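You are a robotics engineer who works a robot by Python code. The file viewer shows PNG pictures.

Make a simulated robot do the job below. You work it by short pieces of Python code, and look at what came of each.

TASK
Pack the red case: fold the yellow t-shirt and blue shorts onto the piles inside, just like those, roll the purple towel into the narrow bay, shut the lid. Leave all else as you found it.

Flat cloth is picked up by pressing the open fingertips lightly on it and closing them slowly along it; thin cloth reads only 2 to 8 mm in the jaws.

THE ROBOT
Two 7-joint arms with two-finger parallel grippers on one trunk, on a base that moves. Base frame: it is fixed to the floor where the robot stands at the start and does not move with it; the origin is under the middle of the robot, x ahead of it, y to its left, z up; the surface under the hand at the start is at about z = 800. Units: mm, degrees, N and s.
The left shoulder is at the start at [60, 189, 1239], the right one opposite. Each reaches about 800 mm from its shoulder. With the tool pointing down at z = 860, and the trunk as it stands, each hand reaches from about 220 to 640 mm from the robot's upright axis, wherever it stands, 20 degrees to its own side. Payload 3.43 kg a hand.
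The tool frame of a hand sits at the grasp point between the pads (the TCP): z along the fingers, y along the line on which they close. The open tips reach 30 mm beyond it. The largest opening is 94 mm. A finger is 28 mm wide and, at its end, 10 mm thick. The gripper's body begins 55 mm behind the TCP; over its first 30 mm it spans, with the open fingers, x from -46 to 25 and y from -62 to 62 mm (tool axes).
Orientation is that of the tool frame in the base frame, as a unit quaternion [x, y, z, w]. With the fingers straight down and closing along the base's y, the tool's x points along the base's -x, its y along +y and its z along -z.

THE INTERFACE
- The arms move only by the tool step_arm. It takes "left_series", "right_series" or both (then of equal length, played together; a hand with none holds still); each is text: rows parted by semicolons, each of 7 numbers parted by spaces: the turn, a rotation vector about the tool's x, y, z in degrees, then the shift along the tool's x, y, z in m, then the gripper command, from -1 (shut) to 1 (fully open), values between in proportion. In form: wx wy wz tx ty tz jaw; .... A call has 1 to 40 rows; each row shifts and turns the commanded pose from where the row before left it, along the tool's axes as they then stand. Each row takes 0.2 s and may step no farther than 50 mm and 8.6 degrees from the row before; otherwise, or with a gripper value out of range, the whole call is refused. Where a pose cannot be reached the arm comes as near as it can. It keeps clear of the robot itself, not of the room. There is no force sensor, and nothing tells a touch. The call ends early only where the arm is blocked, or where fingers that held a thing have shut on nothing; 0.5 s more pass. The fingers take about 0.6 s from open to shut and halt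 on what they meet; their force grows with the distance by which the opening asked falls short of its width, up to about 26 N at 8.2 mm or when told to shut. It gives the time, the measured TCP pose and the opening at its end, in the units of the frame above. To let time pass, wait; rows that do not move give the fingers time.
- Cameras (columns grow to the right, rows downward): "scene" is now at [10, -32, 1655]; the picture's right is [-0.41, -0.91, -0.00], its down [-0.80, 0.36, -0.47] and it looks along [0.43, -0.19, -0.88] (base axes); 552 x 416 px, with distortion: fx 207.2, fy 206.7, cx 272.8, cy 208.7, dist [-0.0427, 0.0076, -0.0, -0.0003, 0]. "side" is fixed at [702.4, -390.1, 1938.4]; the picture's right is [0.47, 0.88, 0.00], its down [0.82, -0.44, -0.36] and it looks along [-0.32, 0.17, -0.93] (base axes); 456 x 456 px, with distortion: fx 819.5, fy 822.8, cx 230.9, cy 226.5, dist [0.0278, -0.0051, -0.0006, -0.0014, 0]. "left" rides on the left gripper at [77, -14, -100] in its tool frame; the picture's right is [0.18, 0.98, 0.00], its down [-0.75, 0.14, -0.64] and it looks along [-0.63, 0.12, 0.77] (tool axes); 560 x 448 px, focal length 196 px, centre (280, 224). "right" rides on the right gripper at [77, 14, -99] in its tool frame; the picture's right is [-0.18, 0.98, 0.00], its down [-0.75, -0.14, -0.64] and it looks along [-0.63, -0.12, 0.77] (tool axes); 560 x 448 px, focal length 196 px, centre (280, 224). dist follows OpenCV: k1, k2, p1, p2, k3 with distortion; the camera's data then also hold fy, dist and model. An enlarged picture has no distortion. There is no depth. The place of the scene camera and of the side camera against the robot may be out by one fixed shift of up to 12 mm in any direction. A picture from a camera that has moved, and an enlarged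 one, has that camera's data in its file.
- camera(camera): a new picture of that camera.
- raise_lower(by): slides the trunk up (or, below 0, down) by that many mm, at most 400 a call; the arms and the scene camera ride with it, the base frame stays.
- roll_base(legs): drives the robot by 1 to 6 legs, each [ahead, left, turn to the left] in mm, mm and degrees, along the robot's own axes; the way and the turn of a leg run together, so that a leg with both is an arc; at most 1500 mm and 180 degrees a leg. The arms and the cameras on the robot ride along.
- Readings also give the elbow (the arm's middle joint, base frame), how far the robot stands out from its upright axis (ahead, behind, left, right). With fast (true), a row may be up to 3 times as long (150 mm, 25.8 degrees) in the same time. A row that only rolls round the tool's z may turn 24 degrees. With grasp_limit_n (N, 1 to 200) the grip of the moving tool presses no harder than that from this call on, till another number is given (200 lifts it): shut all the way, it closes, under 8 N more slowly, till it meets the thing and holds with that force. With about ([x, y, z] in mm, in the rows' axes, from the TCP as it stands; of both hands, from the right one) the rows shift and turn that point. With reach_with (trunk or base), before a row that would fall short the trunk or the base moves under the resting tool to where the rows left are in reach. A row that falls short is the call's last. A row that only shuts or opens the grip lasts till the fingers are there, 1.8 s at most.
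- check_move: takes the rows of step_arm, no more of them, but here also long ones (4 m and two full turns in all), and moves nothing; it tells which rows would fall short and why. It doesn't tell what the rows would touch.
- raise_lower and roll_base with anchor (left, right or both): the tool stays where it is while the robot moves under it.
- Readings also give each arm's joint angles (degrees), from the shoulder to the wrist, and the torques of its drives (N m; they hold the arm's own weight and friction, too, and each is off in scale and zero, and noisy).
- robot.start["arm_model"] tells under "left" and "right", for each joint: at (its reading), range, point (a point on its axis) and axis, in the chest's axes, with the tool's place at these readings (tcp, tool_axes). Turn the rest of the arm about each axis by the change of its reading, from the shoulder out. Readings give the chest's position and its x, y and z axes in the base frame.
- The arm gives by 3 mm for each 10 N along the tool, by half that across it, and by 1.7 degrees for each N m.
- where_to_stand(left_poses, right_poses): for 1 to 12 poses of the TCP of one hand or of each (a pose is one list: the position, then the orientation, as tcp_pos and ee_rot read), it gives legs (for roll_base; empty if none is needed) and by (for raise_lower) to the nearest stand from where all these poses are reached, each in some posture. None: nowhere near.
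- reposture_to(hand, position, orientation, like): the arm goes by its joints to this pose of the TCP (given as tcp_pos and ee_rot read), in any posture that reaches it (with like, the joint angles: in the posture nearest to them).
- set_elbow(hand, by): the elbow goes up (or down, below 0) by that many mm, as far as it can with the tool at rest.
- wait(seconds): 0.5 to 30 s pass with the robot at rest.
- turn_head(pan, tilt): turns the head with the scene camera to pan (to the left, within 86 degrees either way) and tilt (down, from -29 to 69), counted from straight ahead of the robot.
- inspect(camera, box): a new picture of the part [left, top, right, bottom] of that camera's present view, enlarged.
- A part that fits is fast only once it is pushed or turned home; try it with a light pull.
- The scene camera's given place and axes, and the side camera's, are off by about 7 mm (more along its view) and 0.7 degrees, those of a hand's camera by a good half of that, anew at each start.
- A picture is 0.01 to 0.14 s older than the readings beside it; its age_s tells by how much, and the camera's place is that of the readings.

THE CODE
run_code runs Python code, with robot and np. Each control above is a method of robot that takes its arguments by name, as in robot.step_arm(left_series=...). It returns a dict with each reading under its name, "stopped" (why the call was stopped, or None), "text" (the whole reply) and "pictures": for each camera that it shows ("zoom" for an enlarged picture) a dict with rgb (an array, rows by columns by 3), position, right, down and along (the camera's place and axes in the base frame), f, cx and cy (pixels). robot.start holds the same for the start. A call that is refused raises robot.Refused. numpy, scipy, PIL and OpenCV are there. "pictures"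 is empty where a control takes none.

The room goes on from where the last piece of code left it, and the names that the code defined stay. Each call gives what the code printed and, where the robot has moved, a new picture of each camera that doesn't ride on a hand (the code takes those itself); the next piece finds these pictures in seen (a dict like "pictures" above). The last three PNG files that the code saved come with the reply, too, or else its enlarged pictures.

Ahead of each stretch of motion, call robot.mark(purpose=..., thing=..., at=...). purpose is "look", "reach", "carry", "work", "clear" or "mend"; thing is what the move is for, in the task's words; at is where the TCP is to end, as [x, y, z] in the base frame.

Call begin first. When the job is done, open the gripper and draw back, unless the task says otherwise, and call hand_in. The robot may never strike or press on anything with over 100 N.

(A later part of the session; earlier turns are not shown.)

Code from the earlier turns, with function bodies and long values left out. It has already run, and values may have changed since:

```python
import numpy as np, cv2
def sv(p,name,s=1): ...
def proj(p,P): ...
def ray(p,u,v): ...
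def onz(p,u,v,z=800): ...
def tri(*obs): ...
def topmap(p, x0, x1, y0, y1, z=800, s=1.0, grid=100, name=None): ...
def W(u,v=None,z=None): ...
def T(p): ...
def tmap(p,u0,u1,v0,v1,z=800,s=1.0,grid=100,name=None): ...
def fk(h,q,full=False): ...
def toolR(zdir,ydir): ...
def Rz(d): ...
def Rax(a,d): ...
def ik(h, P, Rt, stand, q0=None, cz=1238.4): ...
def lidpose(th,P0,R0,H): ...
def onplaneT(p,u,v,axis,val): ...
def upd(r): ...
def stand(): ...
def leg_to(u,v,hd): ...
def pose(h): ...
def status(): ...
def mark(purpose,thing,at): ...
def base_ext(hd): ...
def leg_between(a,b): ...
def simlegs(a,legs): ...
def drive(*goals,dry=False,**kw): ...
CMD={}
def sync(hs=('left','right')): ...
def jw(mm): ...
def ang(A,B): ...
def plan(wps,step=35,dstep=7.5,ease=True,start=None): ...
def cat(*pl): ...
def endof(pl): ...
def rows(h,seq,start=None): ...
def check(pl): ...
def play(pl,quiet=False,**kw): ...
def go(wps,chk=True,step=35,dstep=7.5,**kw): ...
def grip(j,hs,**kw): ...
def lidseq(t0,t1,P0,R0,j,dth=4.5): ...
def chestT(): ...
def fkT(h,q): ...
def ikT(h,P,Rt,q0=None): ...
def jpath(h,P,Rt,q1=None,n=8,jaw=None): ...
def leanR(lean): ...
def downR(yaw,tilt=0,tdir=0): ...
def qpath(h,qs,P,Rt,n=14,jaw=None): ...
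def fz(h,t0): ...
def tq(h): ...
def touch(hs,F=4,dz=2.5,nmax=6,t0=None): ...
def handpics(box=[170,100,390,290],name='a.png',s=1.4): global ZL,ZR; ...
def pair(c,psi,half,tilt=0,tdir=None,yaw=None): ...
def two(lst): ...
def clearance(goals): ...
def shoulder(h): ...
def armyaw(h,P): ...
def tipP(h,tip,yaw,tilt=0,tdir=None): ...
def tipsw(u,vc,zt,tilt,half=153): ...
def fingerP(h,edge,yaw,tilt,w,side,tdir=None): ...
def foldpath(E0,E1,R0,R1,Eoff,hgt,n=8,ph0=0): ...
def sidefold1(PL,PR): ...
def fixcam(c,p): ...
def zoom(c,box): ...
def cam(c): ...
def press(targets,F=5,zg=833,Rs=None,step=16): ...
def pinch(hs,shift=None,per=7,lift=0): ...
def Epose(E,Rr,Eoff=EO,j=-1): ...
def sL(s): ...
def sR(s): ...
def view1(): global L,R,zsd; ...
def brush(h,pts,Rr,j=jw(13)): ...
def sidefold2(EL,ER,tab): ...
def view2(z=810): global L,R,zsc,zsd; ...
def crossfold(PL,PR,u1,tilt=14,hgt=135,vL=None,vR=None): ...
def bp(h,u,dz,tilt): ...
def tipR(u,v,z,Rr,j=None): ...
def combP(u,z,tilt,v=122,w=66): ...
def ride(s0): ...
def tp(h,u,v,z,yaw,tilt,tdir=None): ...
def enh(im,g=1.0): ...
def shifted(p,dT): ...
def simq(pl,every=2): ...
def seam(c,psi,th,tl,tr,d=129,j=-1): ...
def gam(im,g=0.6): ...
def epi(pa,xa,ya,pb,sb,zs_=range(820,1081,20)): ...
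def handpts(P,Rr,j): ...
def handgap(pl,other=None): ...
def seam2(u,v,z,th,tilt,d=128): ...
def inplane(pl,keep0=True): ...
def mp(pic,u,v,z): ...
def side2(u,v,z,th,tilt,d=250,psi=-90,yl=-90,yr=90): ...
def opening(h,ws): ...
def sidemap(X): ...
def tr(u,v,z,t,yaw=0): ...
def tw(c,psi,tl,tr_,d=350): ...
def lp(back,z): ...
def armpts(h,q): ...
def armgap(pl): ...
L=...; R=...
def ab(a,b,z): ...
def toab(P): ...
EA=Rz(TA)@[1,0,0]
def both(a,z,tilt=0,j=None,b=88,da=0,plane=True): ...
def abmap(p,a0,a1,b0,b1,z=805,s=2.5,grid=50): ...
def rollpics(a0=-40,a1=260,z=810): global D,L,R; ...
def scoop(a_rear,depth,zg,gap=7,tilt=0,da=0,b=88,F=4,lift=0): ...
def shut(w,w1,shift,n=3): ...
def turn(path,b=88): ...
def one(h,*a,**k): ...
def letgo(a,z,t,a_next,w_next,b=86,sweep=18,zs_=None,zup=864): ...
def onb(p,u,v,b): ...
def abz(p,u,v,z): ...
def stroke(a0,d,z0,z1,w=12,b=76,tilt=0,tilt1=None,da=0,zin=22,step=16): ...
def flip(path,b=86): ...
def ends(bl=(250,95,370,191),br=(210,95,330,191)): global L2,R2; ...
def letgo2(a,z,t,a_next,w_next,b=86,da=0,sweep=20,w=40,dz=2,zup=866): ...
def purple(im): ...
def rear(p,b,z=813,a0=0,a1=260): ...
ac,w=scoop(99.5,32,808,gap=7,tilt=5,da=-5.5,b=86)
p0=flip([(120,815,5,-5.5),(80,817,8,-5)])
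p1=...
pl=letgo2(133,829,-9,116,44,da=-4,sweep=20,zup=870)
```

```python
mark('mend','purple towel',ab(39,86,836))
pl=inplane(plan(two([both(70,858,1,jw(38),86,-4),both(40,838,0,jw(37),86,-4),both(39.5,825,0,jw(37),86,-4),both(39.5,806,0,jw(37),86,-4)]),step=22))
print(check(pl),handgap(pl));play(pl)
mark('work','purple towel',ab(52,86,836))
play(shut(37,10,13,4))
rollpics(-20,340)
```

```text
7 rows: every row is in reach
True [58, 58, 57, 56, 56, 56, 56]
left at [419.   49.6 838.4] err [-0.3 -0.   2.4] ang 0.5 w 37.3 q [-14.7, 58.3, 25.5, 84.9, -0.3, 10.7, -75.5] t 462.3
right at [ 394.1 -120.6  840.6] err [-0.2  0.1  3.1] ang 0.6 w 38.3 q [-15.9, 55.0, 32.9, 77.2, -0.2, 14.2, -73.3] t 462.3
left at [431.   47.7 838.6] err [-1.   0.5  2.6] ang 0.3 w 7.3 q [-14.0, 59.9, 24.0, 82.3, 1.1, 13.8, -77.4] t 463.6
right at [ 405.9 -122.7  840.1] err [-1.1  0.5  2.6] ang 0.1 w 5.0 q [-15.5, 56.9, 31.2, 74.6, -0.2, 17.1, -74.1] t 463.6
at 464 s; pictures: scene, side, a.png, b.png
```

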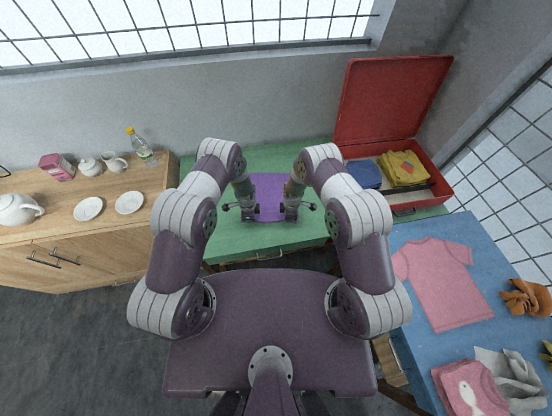

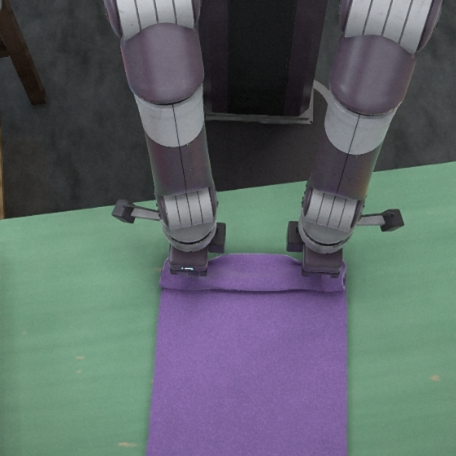

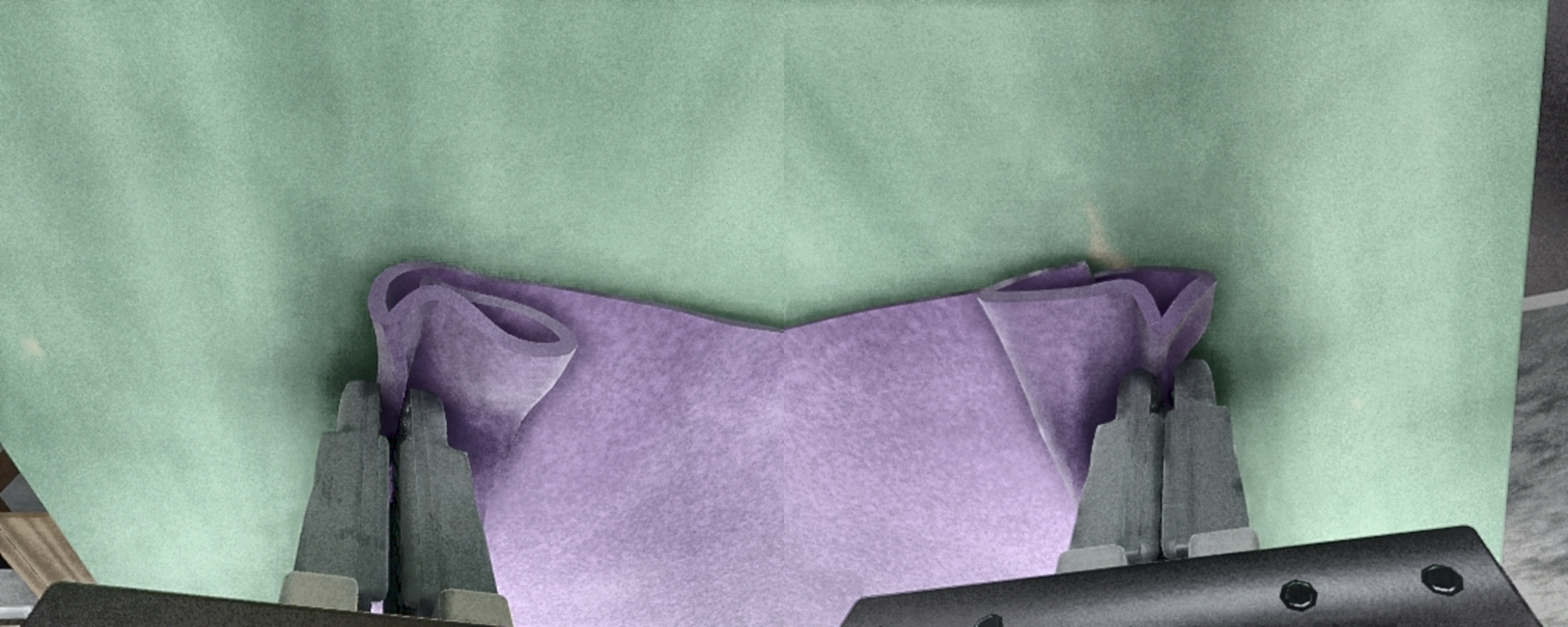

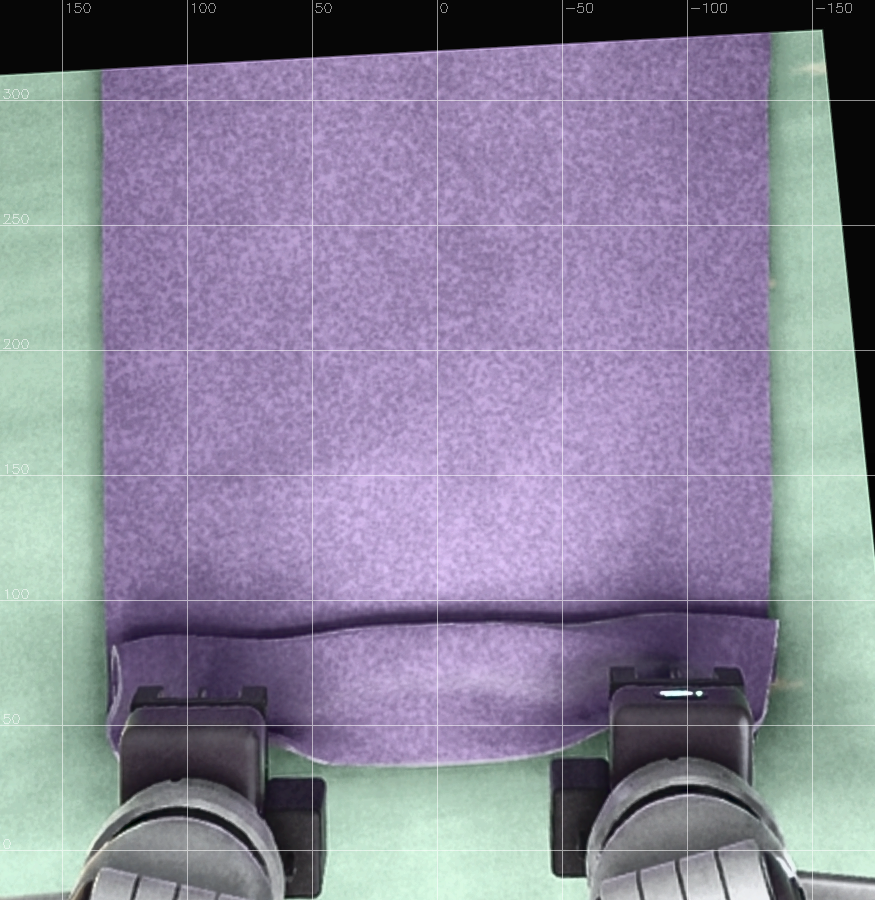

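```python
pl=flip([(58,831,-1,-4),(80,847,-3,-3.5),(103,841,-7,-3),(117,825,-9,-2.5)])
print(check(pl),handgap(pl))
mark('work','purple towel',ab(121,86,855))
play(pl)
rollpics(-20,340)
ends((220,100,340,196),(225,100,345,196))
```

```text
8 rows: every row is in reach
True [55, 55, 54, 52, 50, 48, 47, 46]
left at [500.4  33.2 854.7] err [-0.7  0.4  0.1] ang 0.3 w 5.9 q [-12.2, 73.6, 10.8, 61.0, 0.0, 43.2, -78.2] t 465.7
right at [ 473.1 -134.5  856.3] err [-0.5  0.5  0.2] ang 0.2 w 4.3 q [-13.4, 72.1, 16.3, 54.4, -0.1, 45.9, -76.3] t 465.7
at 466 s; pictures: scene, side, a.png, b.png, c.png
```

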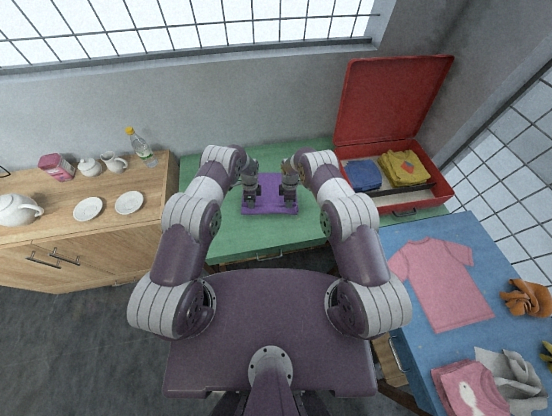

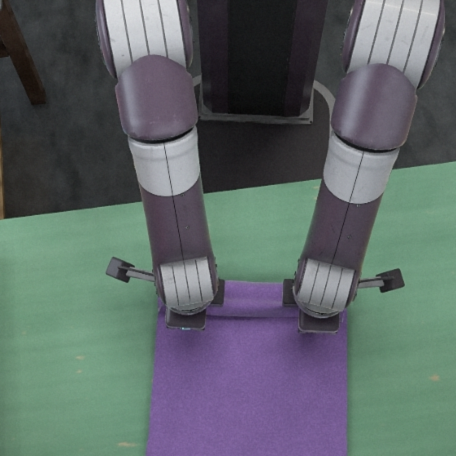

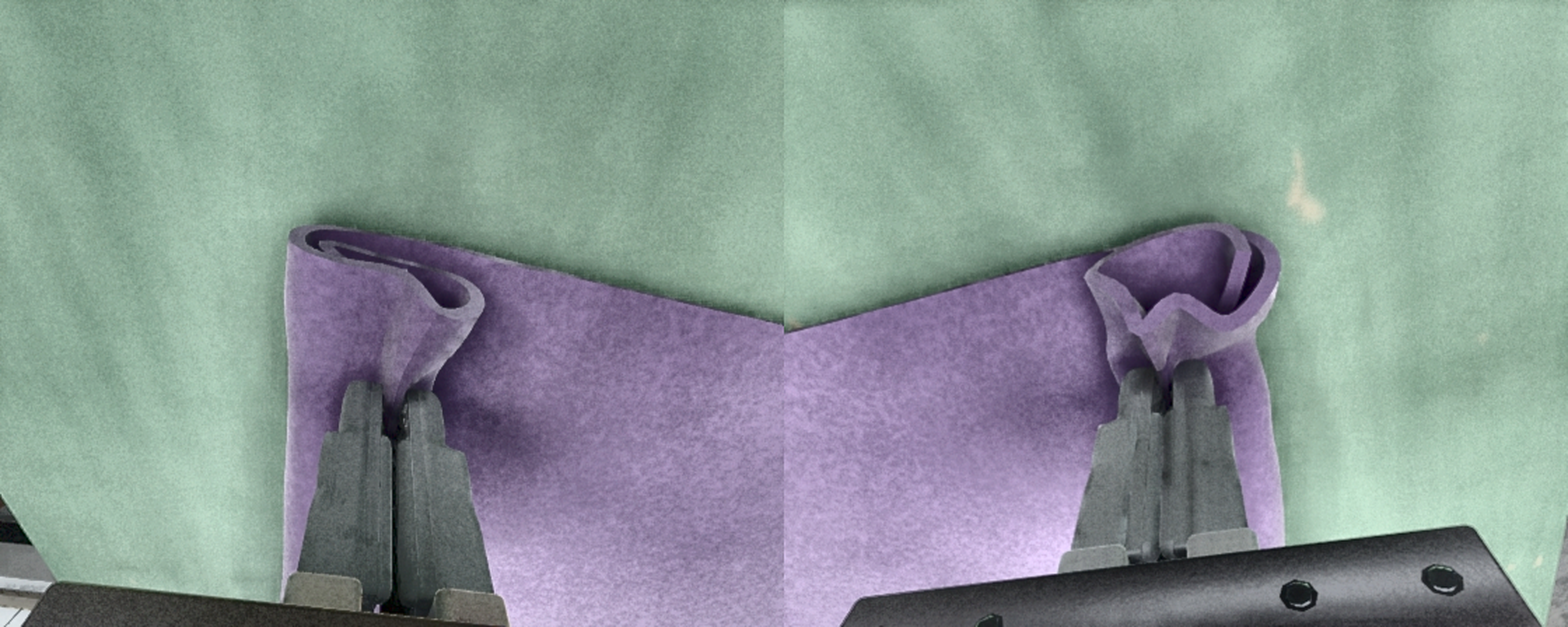

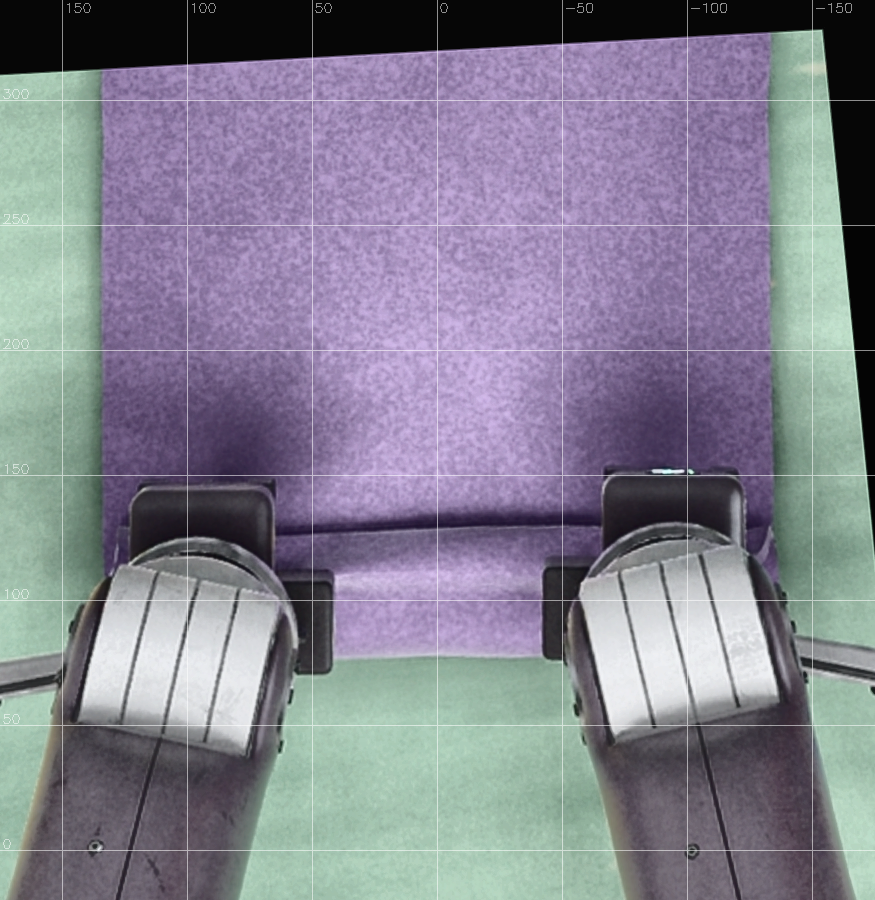

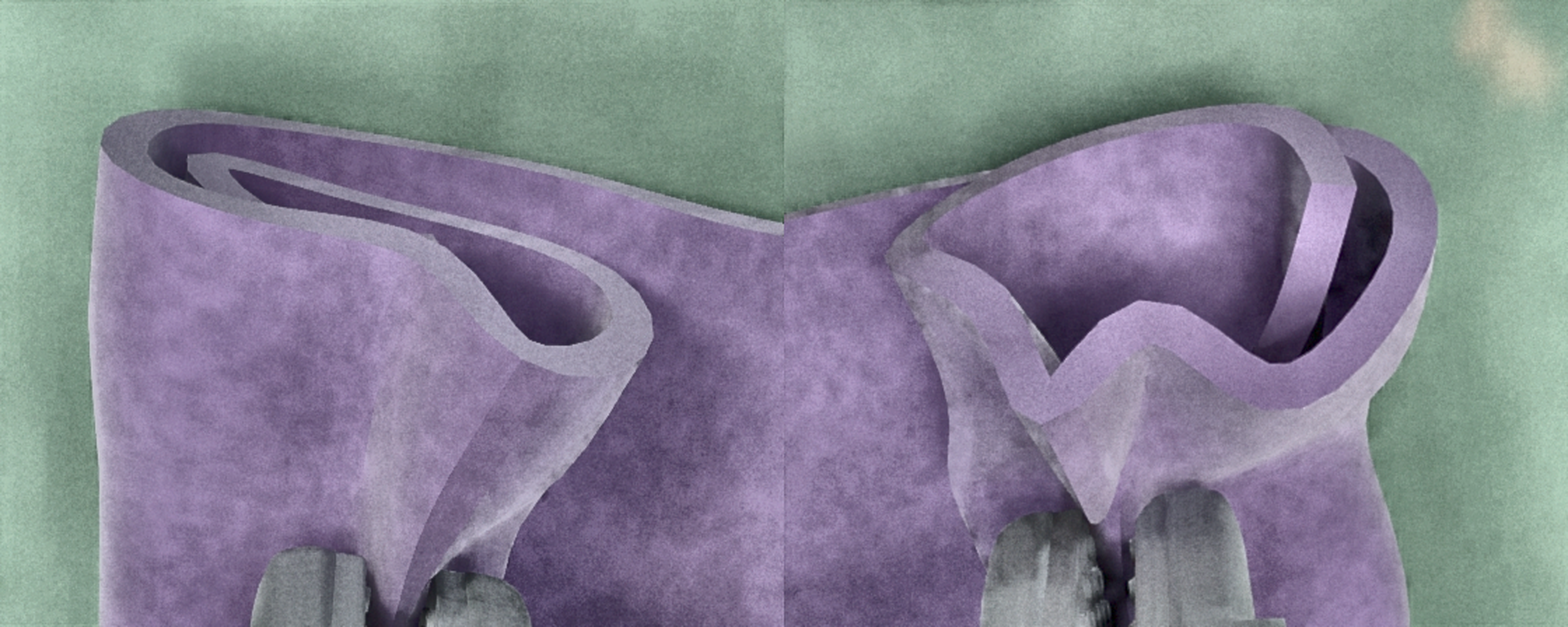

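```python
def tipab(h): return toab(CMD[h][0]+30*CMD[h][1][:,2])
def tiltof(h):
    Rr=CMD[h][1];tip=CMD[h][0]+30*Rr[:,2];d=Rz(armyaw(h,tip))@[1,0,0];return np.degrees(np.arctan2(Rr[:,2]@d,-Rr[2,2]))
def back1(h,a_next,w_next,zup=862,b=86,w=30,sweep=6,t_next=3,start=None):
    """one hand lets go of its pinch and goes back over the rear fold"""
    a,_,z=tipab(h);z-=0 if h=='left' else 1.5;t=tiltof(h)
    p0={h:[one(h,a+5,z+1,t,jw(18),b)]}
    ac=a+(w-6)/2
    p1=inplane(plan({h:[one(h,ac+sweep*0.5,z+5,t*0.8,jw(w),b),one(h,ac+sweep,z+26,t*0.3,jw(w),b),one(h,(ac+sweep+a_next)/2,zup,1,jw(w_next),b),one(h,a_next,zup-6,t_next,jw(w_next),b)]},step=20,start=endof(p0)))
    return cat(p0,p1)
mark('work','purple towel',ab(132,86,850))
play(flip([(128,819,-9,-2)]),quiet=True)
pl=back1('right',100,42)
print(check(pl))
mark('reach','purple towel',ab(100,-86,886))
play(pl)
rollpics(-20,340)
print('L',[rear(L,b) for b in(125,110,95,86,75,60)]);print('R',[rear(R,-b) for b in(120,110,95,86,75,60)])
```

```text
7 rows: every row is in reach
True
right at [ 447.7 -131.7  888.3] err [-0.5 -0.2  0.8] ang 0.1 w 42.2 q [-13.8, 52.4, 28.4, 73.9, 0.2, 22.2, -76.0] t 468.4
L [np.float64(81.0), np.float64(81.0), np.float64(83.0), np.float64(83.0), np.float64(83.5), np.float64(83.0)]
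R [np.float64(87.0), np.float64(87.0), np.float64(89.5), np.float64(89.5), np.float64(90.0), np.float64(91.5)]
at 468 s; pictures: scene, side, a.png, b.png
```

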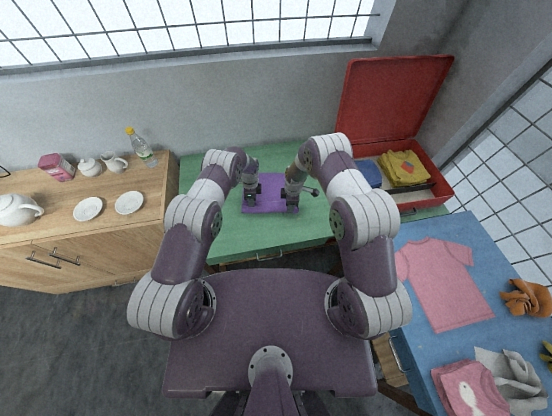

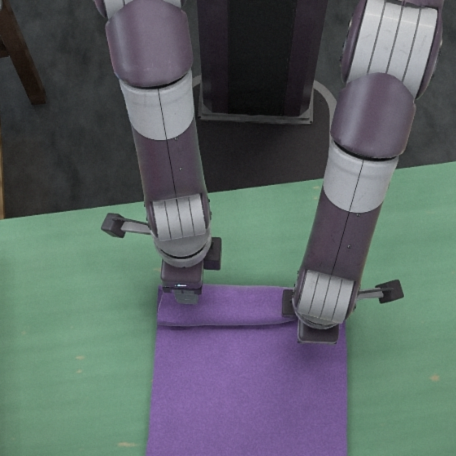

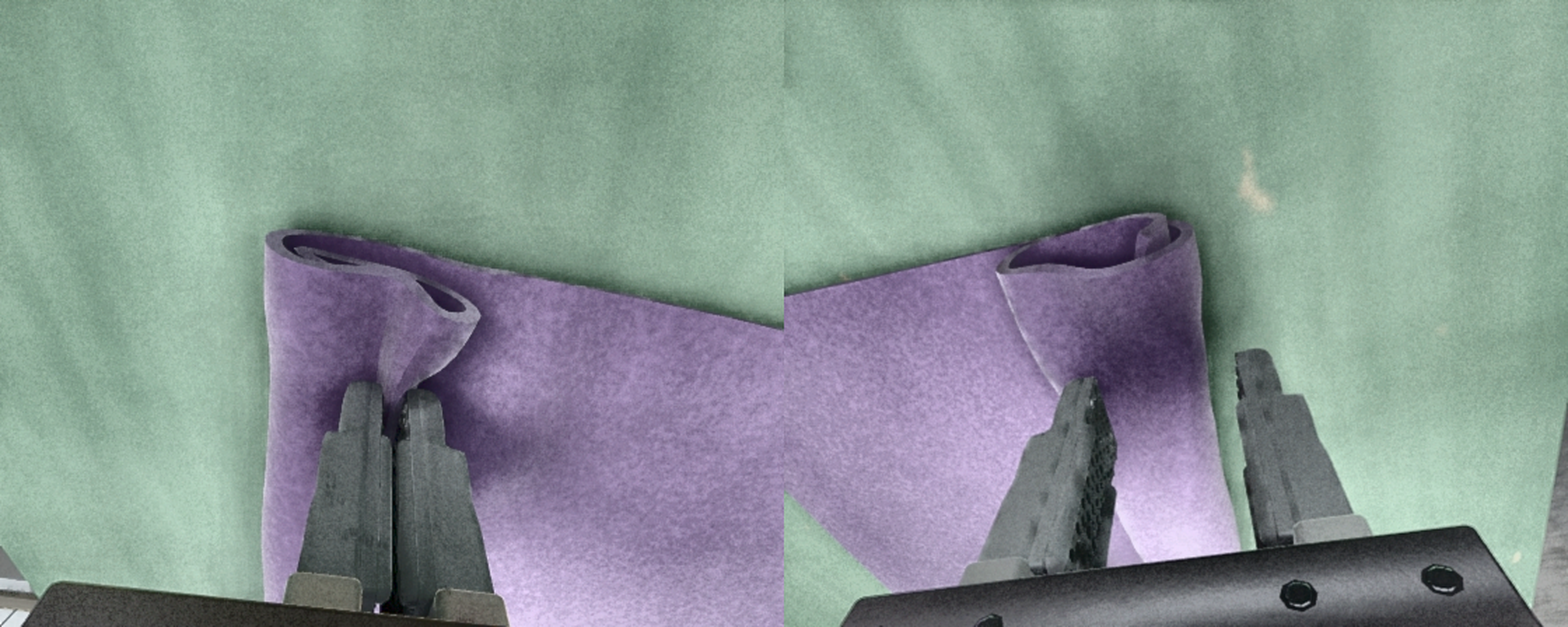

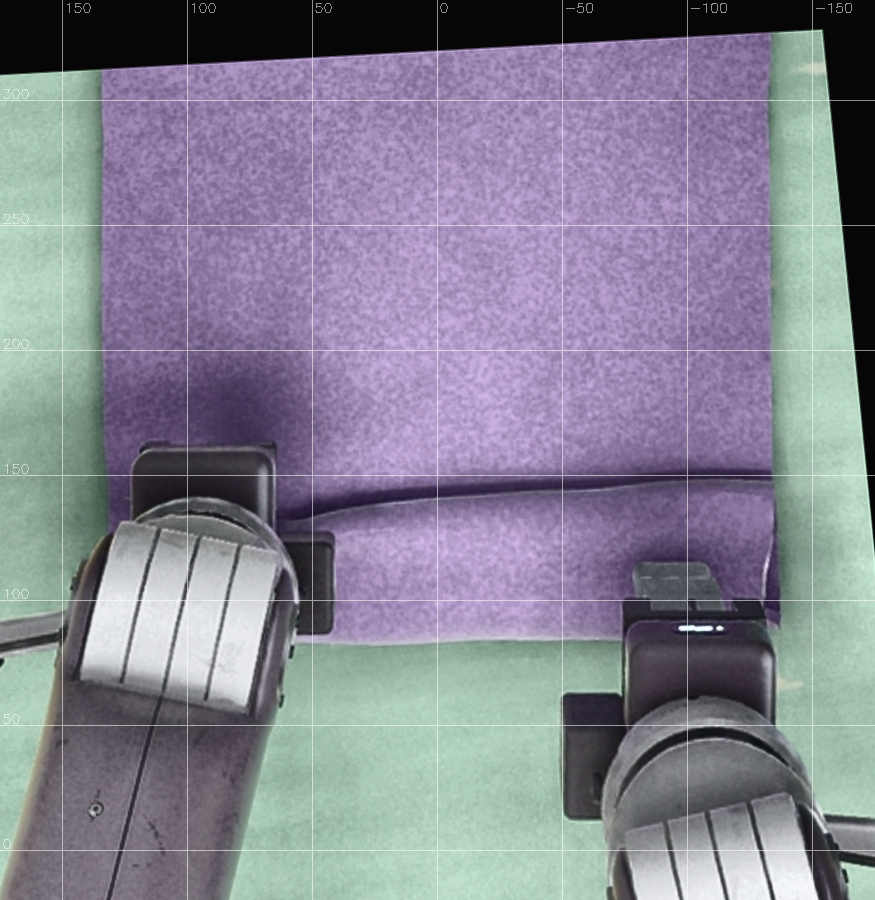

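```python
mark('reach','purple towel',ab(117,-86,840))
pl=inplane(plan({'right':[one('right',115,844,0,jw(74),86),one('right',117,826,0,jw(76),86),one('right',117,808,0,jw(76),86)]},step=20))
print(check(pl));play(pl)
n=5
pl=inplane({'left':[one('left',126-30*f,819-4*f,-9+2*f,-1,86) for f in np.arange(1,n+1)/n],
            'right':[one('right',79+(76-37*f)/2,808,0,jw(76-37*f),86) for f in np.arange(1,n+1)/n]})
print(check(pl),handgap(pl))
mark('work','purple towel',ab(98,-86,840))
play(pl)
rollpics(-20,340)
ends((220,100,340,196),(225,100,345,196))
```

```text
5 rows: every row is in reach
True
right at [ 466.2 -134.6  839.7] err [-0.2  0.2  0.2] ang 0.2 w 74.2 q [-13.4, 66.0, 23.6, 61.7, 0.2, 28.7, -76.5] t 469.9
5 rows: every row is in reach
True [54, 53, 53, 53, 53]
left at [482.   36.5 845.6] err [-0.  -0.1  0.8] ang 0.4 w 5.6 q [-12.9, 69.8, 14.8, 66.7, -0.4, 35.4, -77.2] t 471.4
right at [ 447.9 -131.   840. ] err [-0.4  0.2  0.5] ang 0.1 w 37.6 q [-13.9, 62.6, 26.4, 65.9, 0.2, 24.8, -75.9] t 471.4
at 471 s; pictures: scene, side, a.png, b.png, c.png
```

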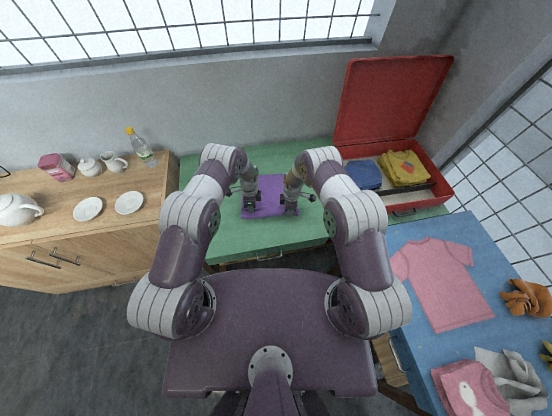

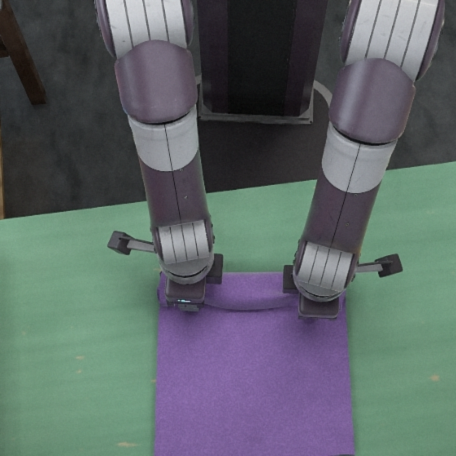

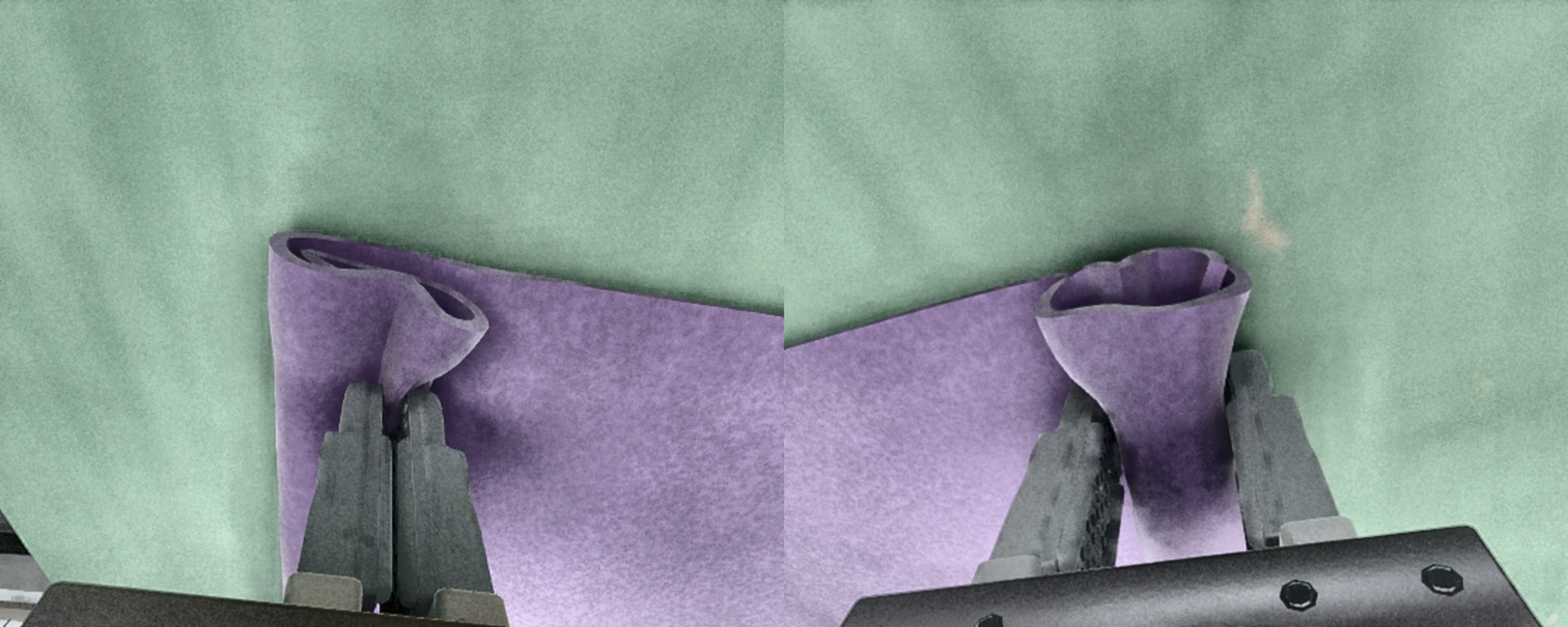

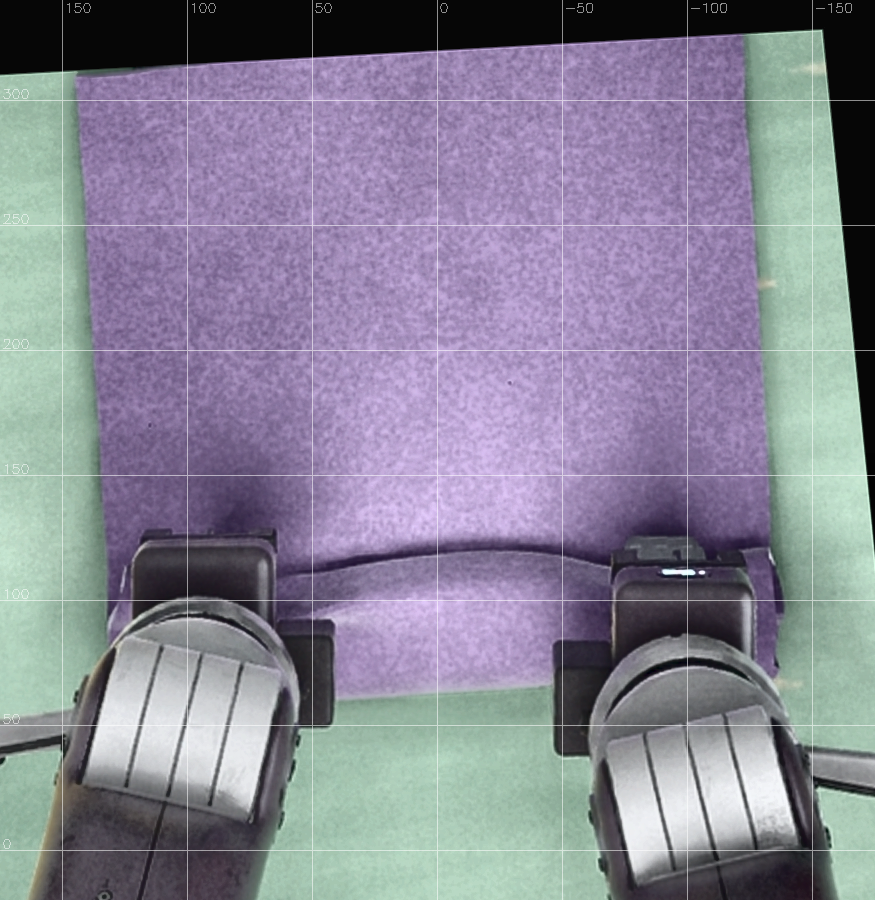

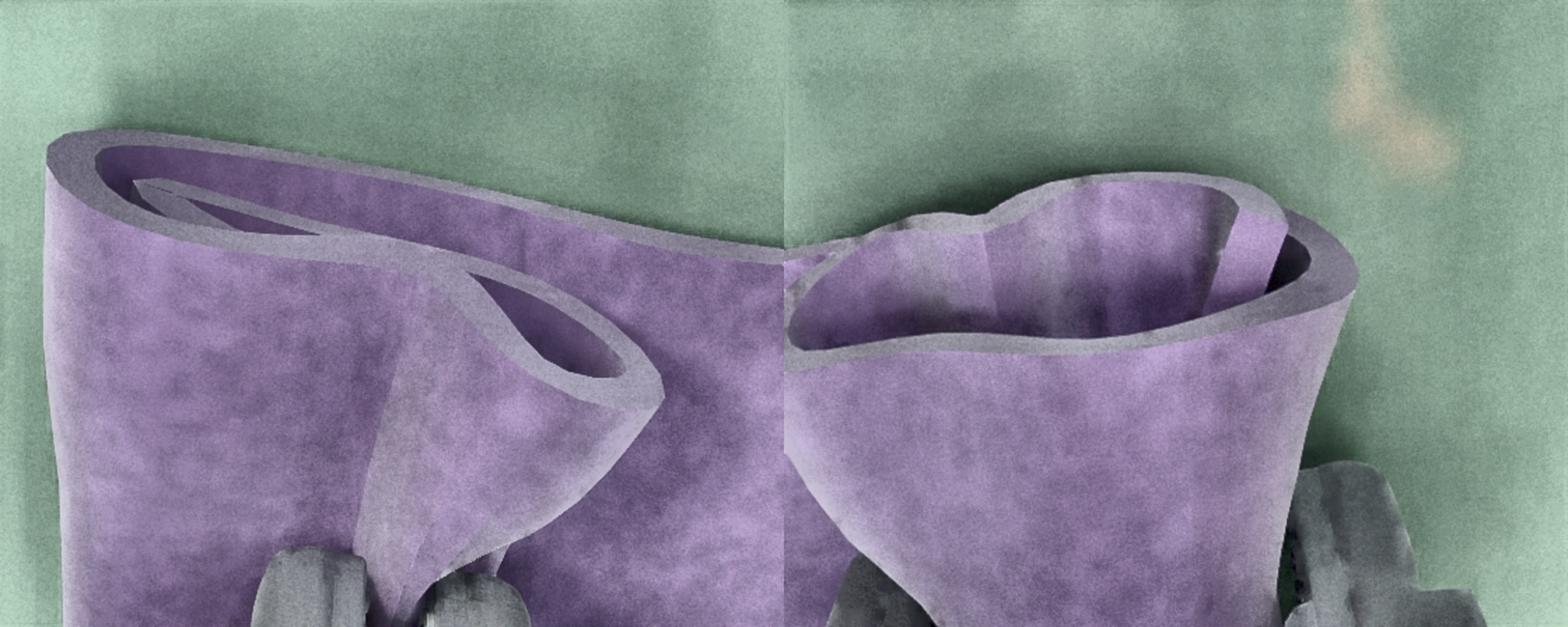

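```python
pl=back1('left',68,42,t_next=2)
print(check(pl))
mark('reach','purple towel',ab(68,86,886))
play(pl)
rollpics(-20,340)
print('L',[rear(L,b) for b in(125,110,95,86,75,60)]);print('R',[rear(R,-b) for b in(120,110,95,86,75,60)])
```

```text
7 rows: every row is in reach
True
left at [450.1  44.4 885.6] err [-0.1  0.6 -0.4] ang 0.2 w 42.2 q [-13.7, 52.4, 23.8, 85.3, -0.8, 16.5, -76.1] t 473.3
L [np.float64(52.0), np.float64(52.5), np.float64(54.5), np.float64(54.5), np.float64(55.0), np.float64(56.5)]
R [np.float64(70.5), np.float64(75.0), np.float64(79.5), np.float64(81.5), np.float64(82.5), np.float64(80.5)]
at 473 s; pictures: scene, side, a.png, b.png
```

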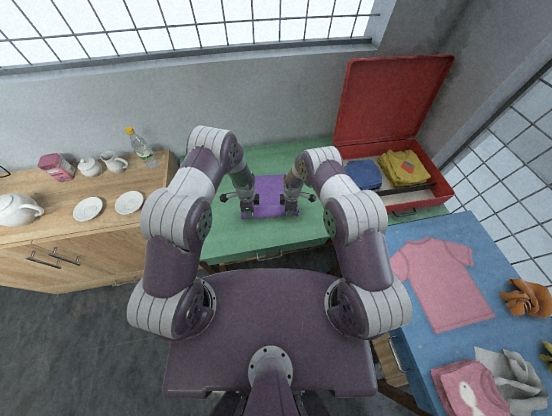

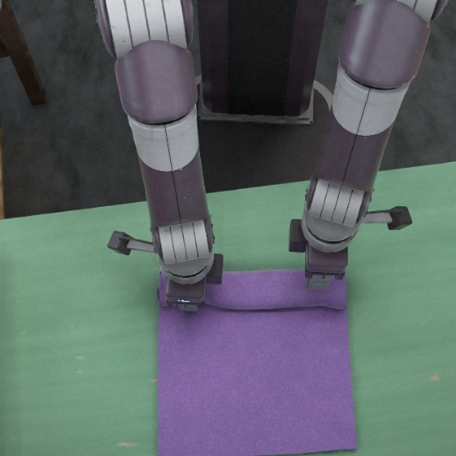

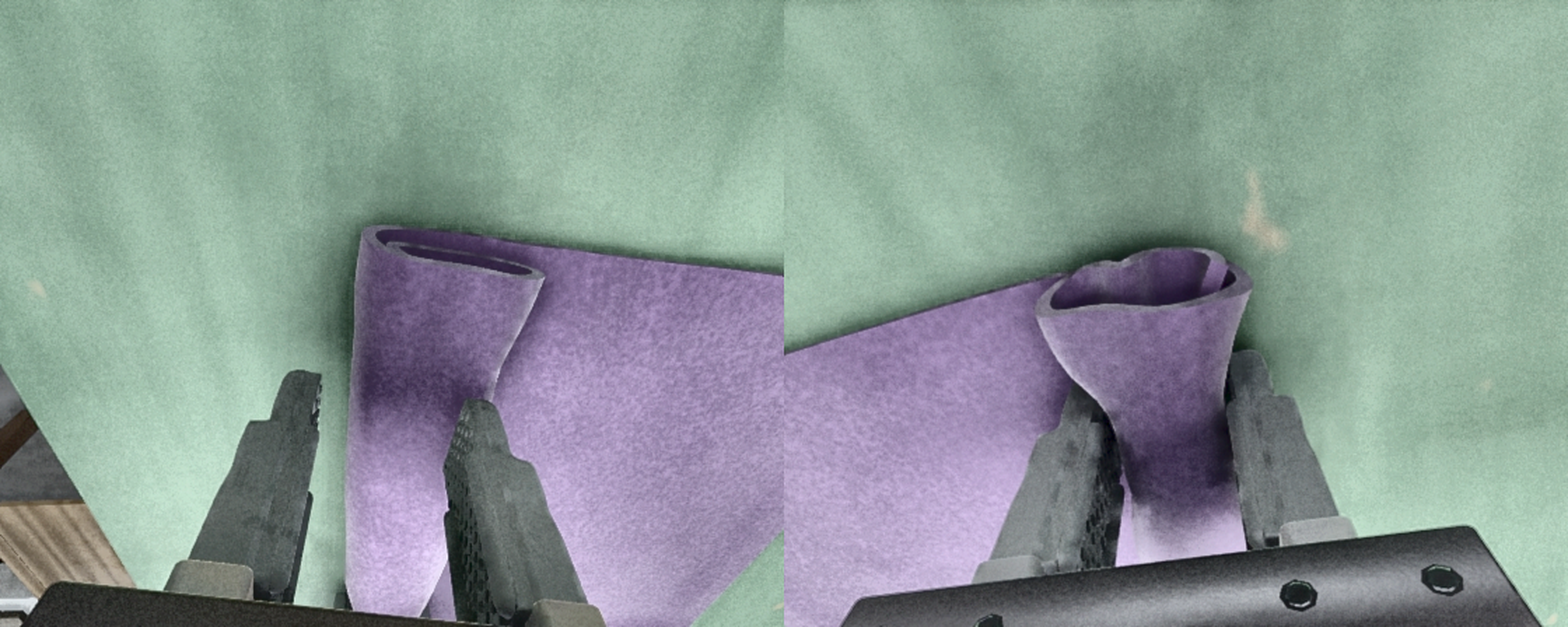

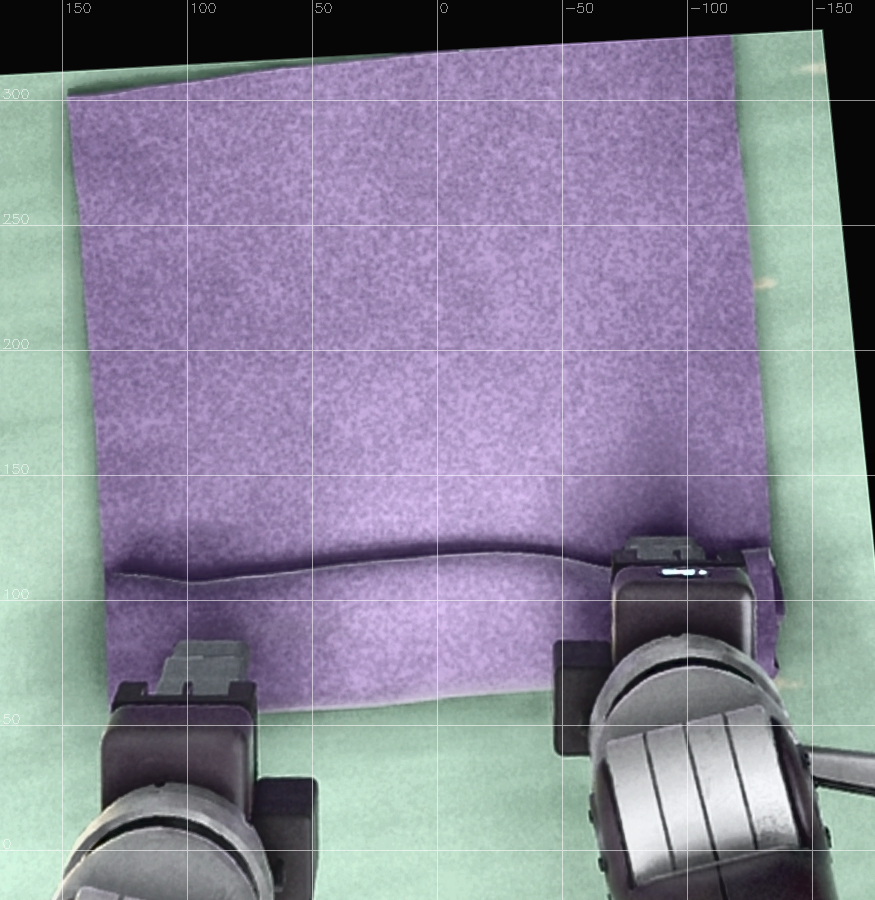

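```python
def scoop1(h,a_rear,depth,zg,gap=7,tilt=2,b=86,w1=13,shift=None,n=4,zin=22):
    w=depth+gap;ac=a_rear-gap+w/2;shift=(w-w1)/2 if shift is None else shift
    mark('reach','purple towel',ab(ac,b if h=='left' else -b,zg+30))
    t0=tq(h)
    play(inplane(plan({h:[one(h,ac,zg+zin,tilt,jw(w),b),one(h,ac,zg,tilt,jw(w),b)]},step=22)),quiet=True)
    print(h,'err %.1f F %.1f'%(pose(h)[0][2]-CMD[h][0][2],fz(h,t0)))
    mark('work','purple towel',ab(ac+shift,b if h=='left' else -b,zg+30))
    play({h:[(CMD[h][0]+EA*shift*(i+1)/n,CMD[h][1],jw(w+(w1-w)*(i+1)/n) if i<n-1 else -1) for i in range(n)]})
scoop1('left',54.5,34,808)
pl=inplane(plan({'right':[one('right',98,815,0,jw(58),86),one('right',97,846,1,jw(58),86),one('right',84,858,2,jw(42),86)]},step=20))
print(check(pl))
mark('reach','purple towel',ab(84,-86,888))
play(pl)
rollpics(-20,340)
print('L',[rear(L,b) for b in(125,110,95,86,75,60)]);print('R',[rear(R,-b) for b in(120,110,95,86,75,60)])
```

```text
left err 1.9 F 4.6
left at [463.9  40.2 841.7] err [-0.  -1.   3.7] ang 0.2 w 9.6 q [-13.2, 61.8, 22.6, 76.7, -0.4, 16.6, -76.9] t 475.6
5 rows: every row is in reach
True
right at [ 432.6 -128.7  889.8] err [-0.4 -0.2  0.3] ang 0.2 w 41.9 q [-14.5, 50.4, 29.9, 76.2, -0.5, 21.3, -74.7] t 477.1
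L [np.float64(72.0), np.float64(75.0), np.float64(77.0), np.float64(79.5), np.float64(114.0), np.float64(85.0)]
R [np.float64(70.0), np.float64(71.0), np.float64(73.0), np.float64(73.0), np.float64(72.5), np.float64(70.5)]
at 477 s; pictures: scene, side, a.png, b.png
```

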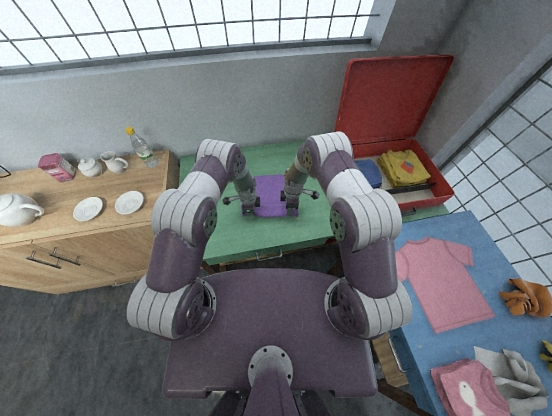

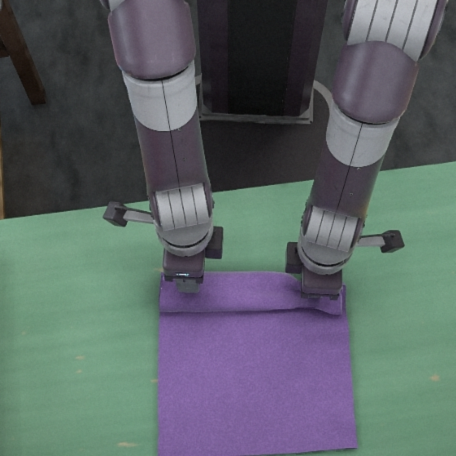

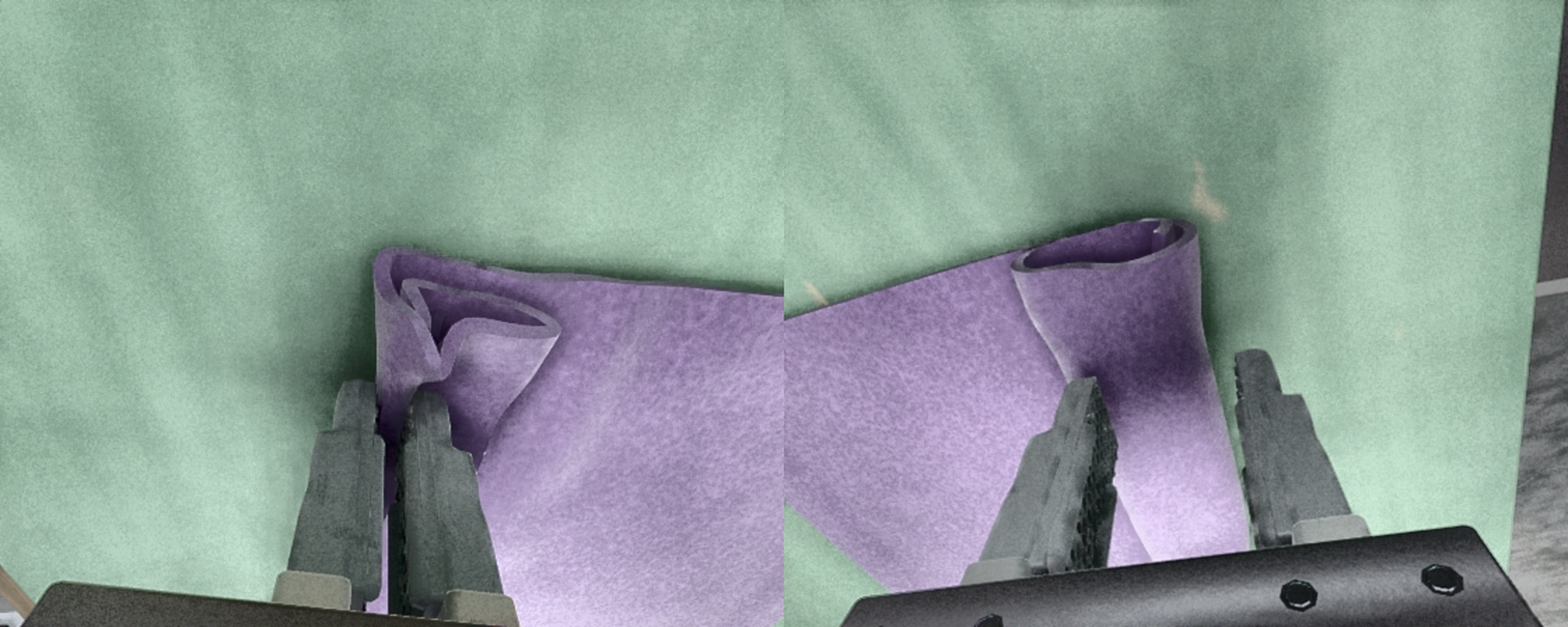

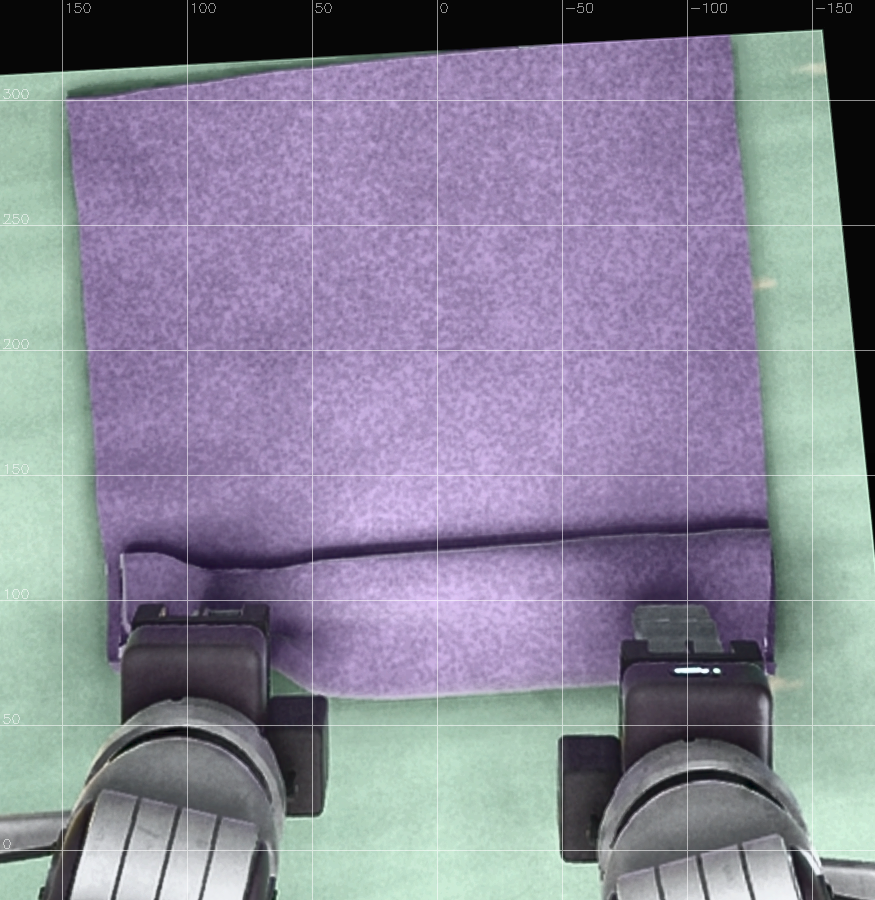

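```python
scoop1('right',72,34,808)
print(tipab('left'),tipab('right'))
rollpics(-20,340)
```

```text
right err 2.8 F 5.3
right at [ 447.1 -130.9  842.3] err [-1.1  0.6  2.8] ang 0.2 w 14.5 q [-14.0, 61.3, 27.6, 67.0, 0.1, 22.2, -75.9] t 479.5
[ 82.  86. 808.] [ 99.5 -86.  809.5]
at 480 s; pictures: scene, side, a.png, b.png
```

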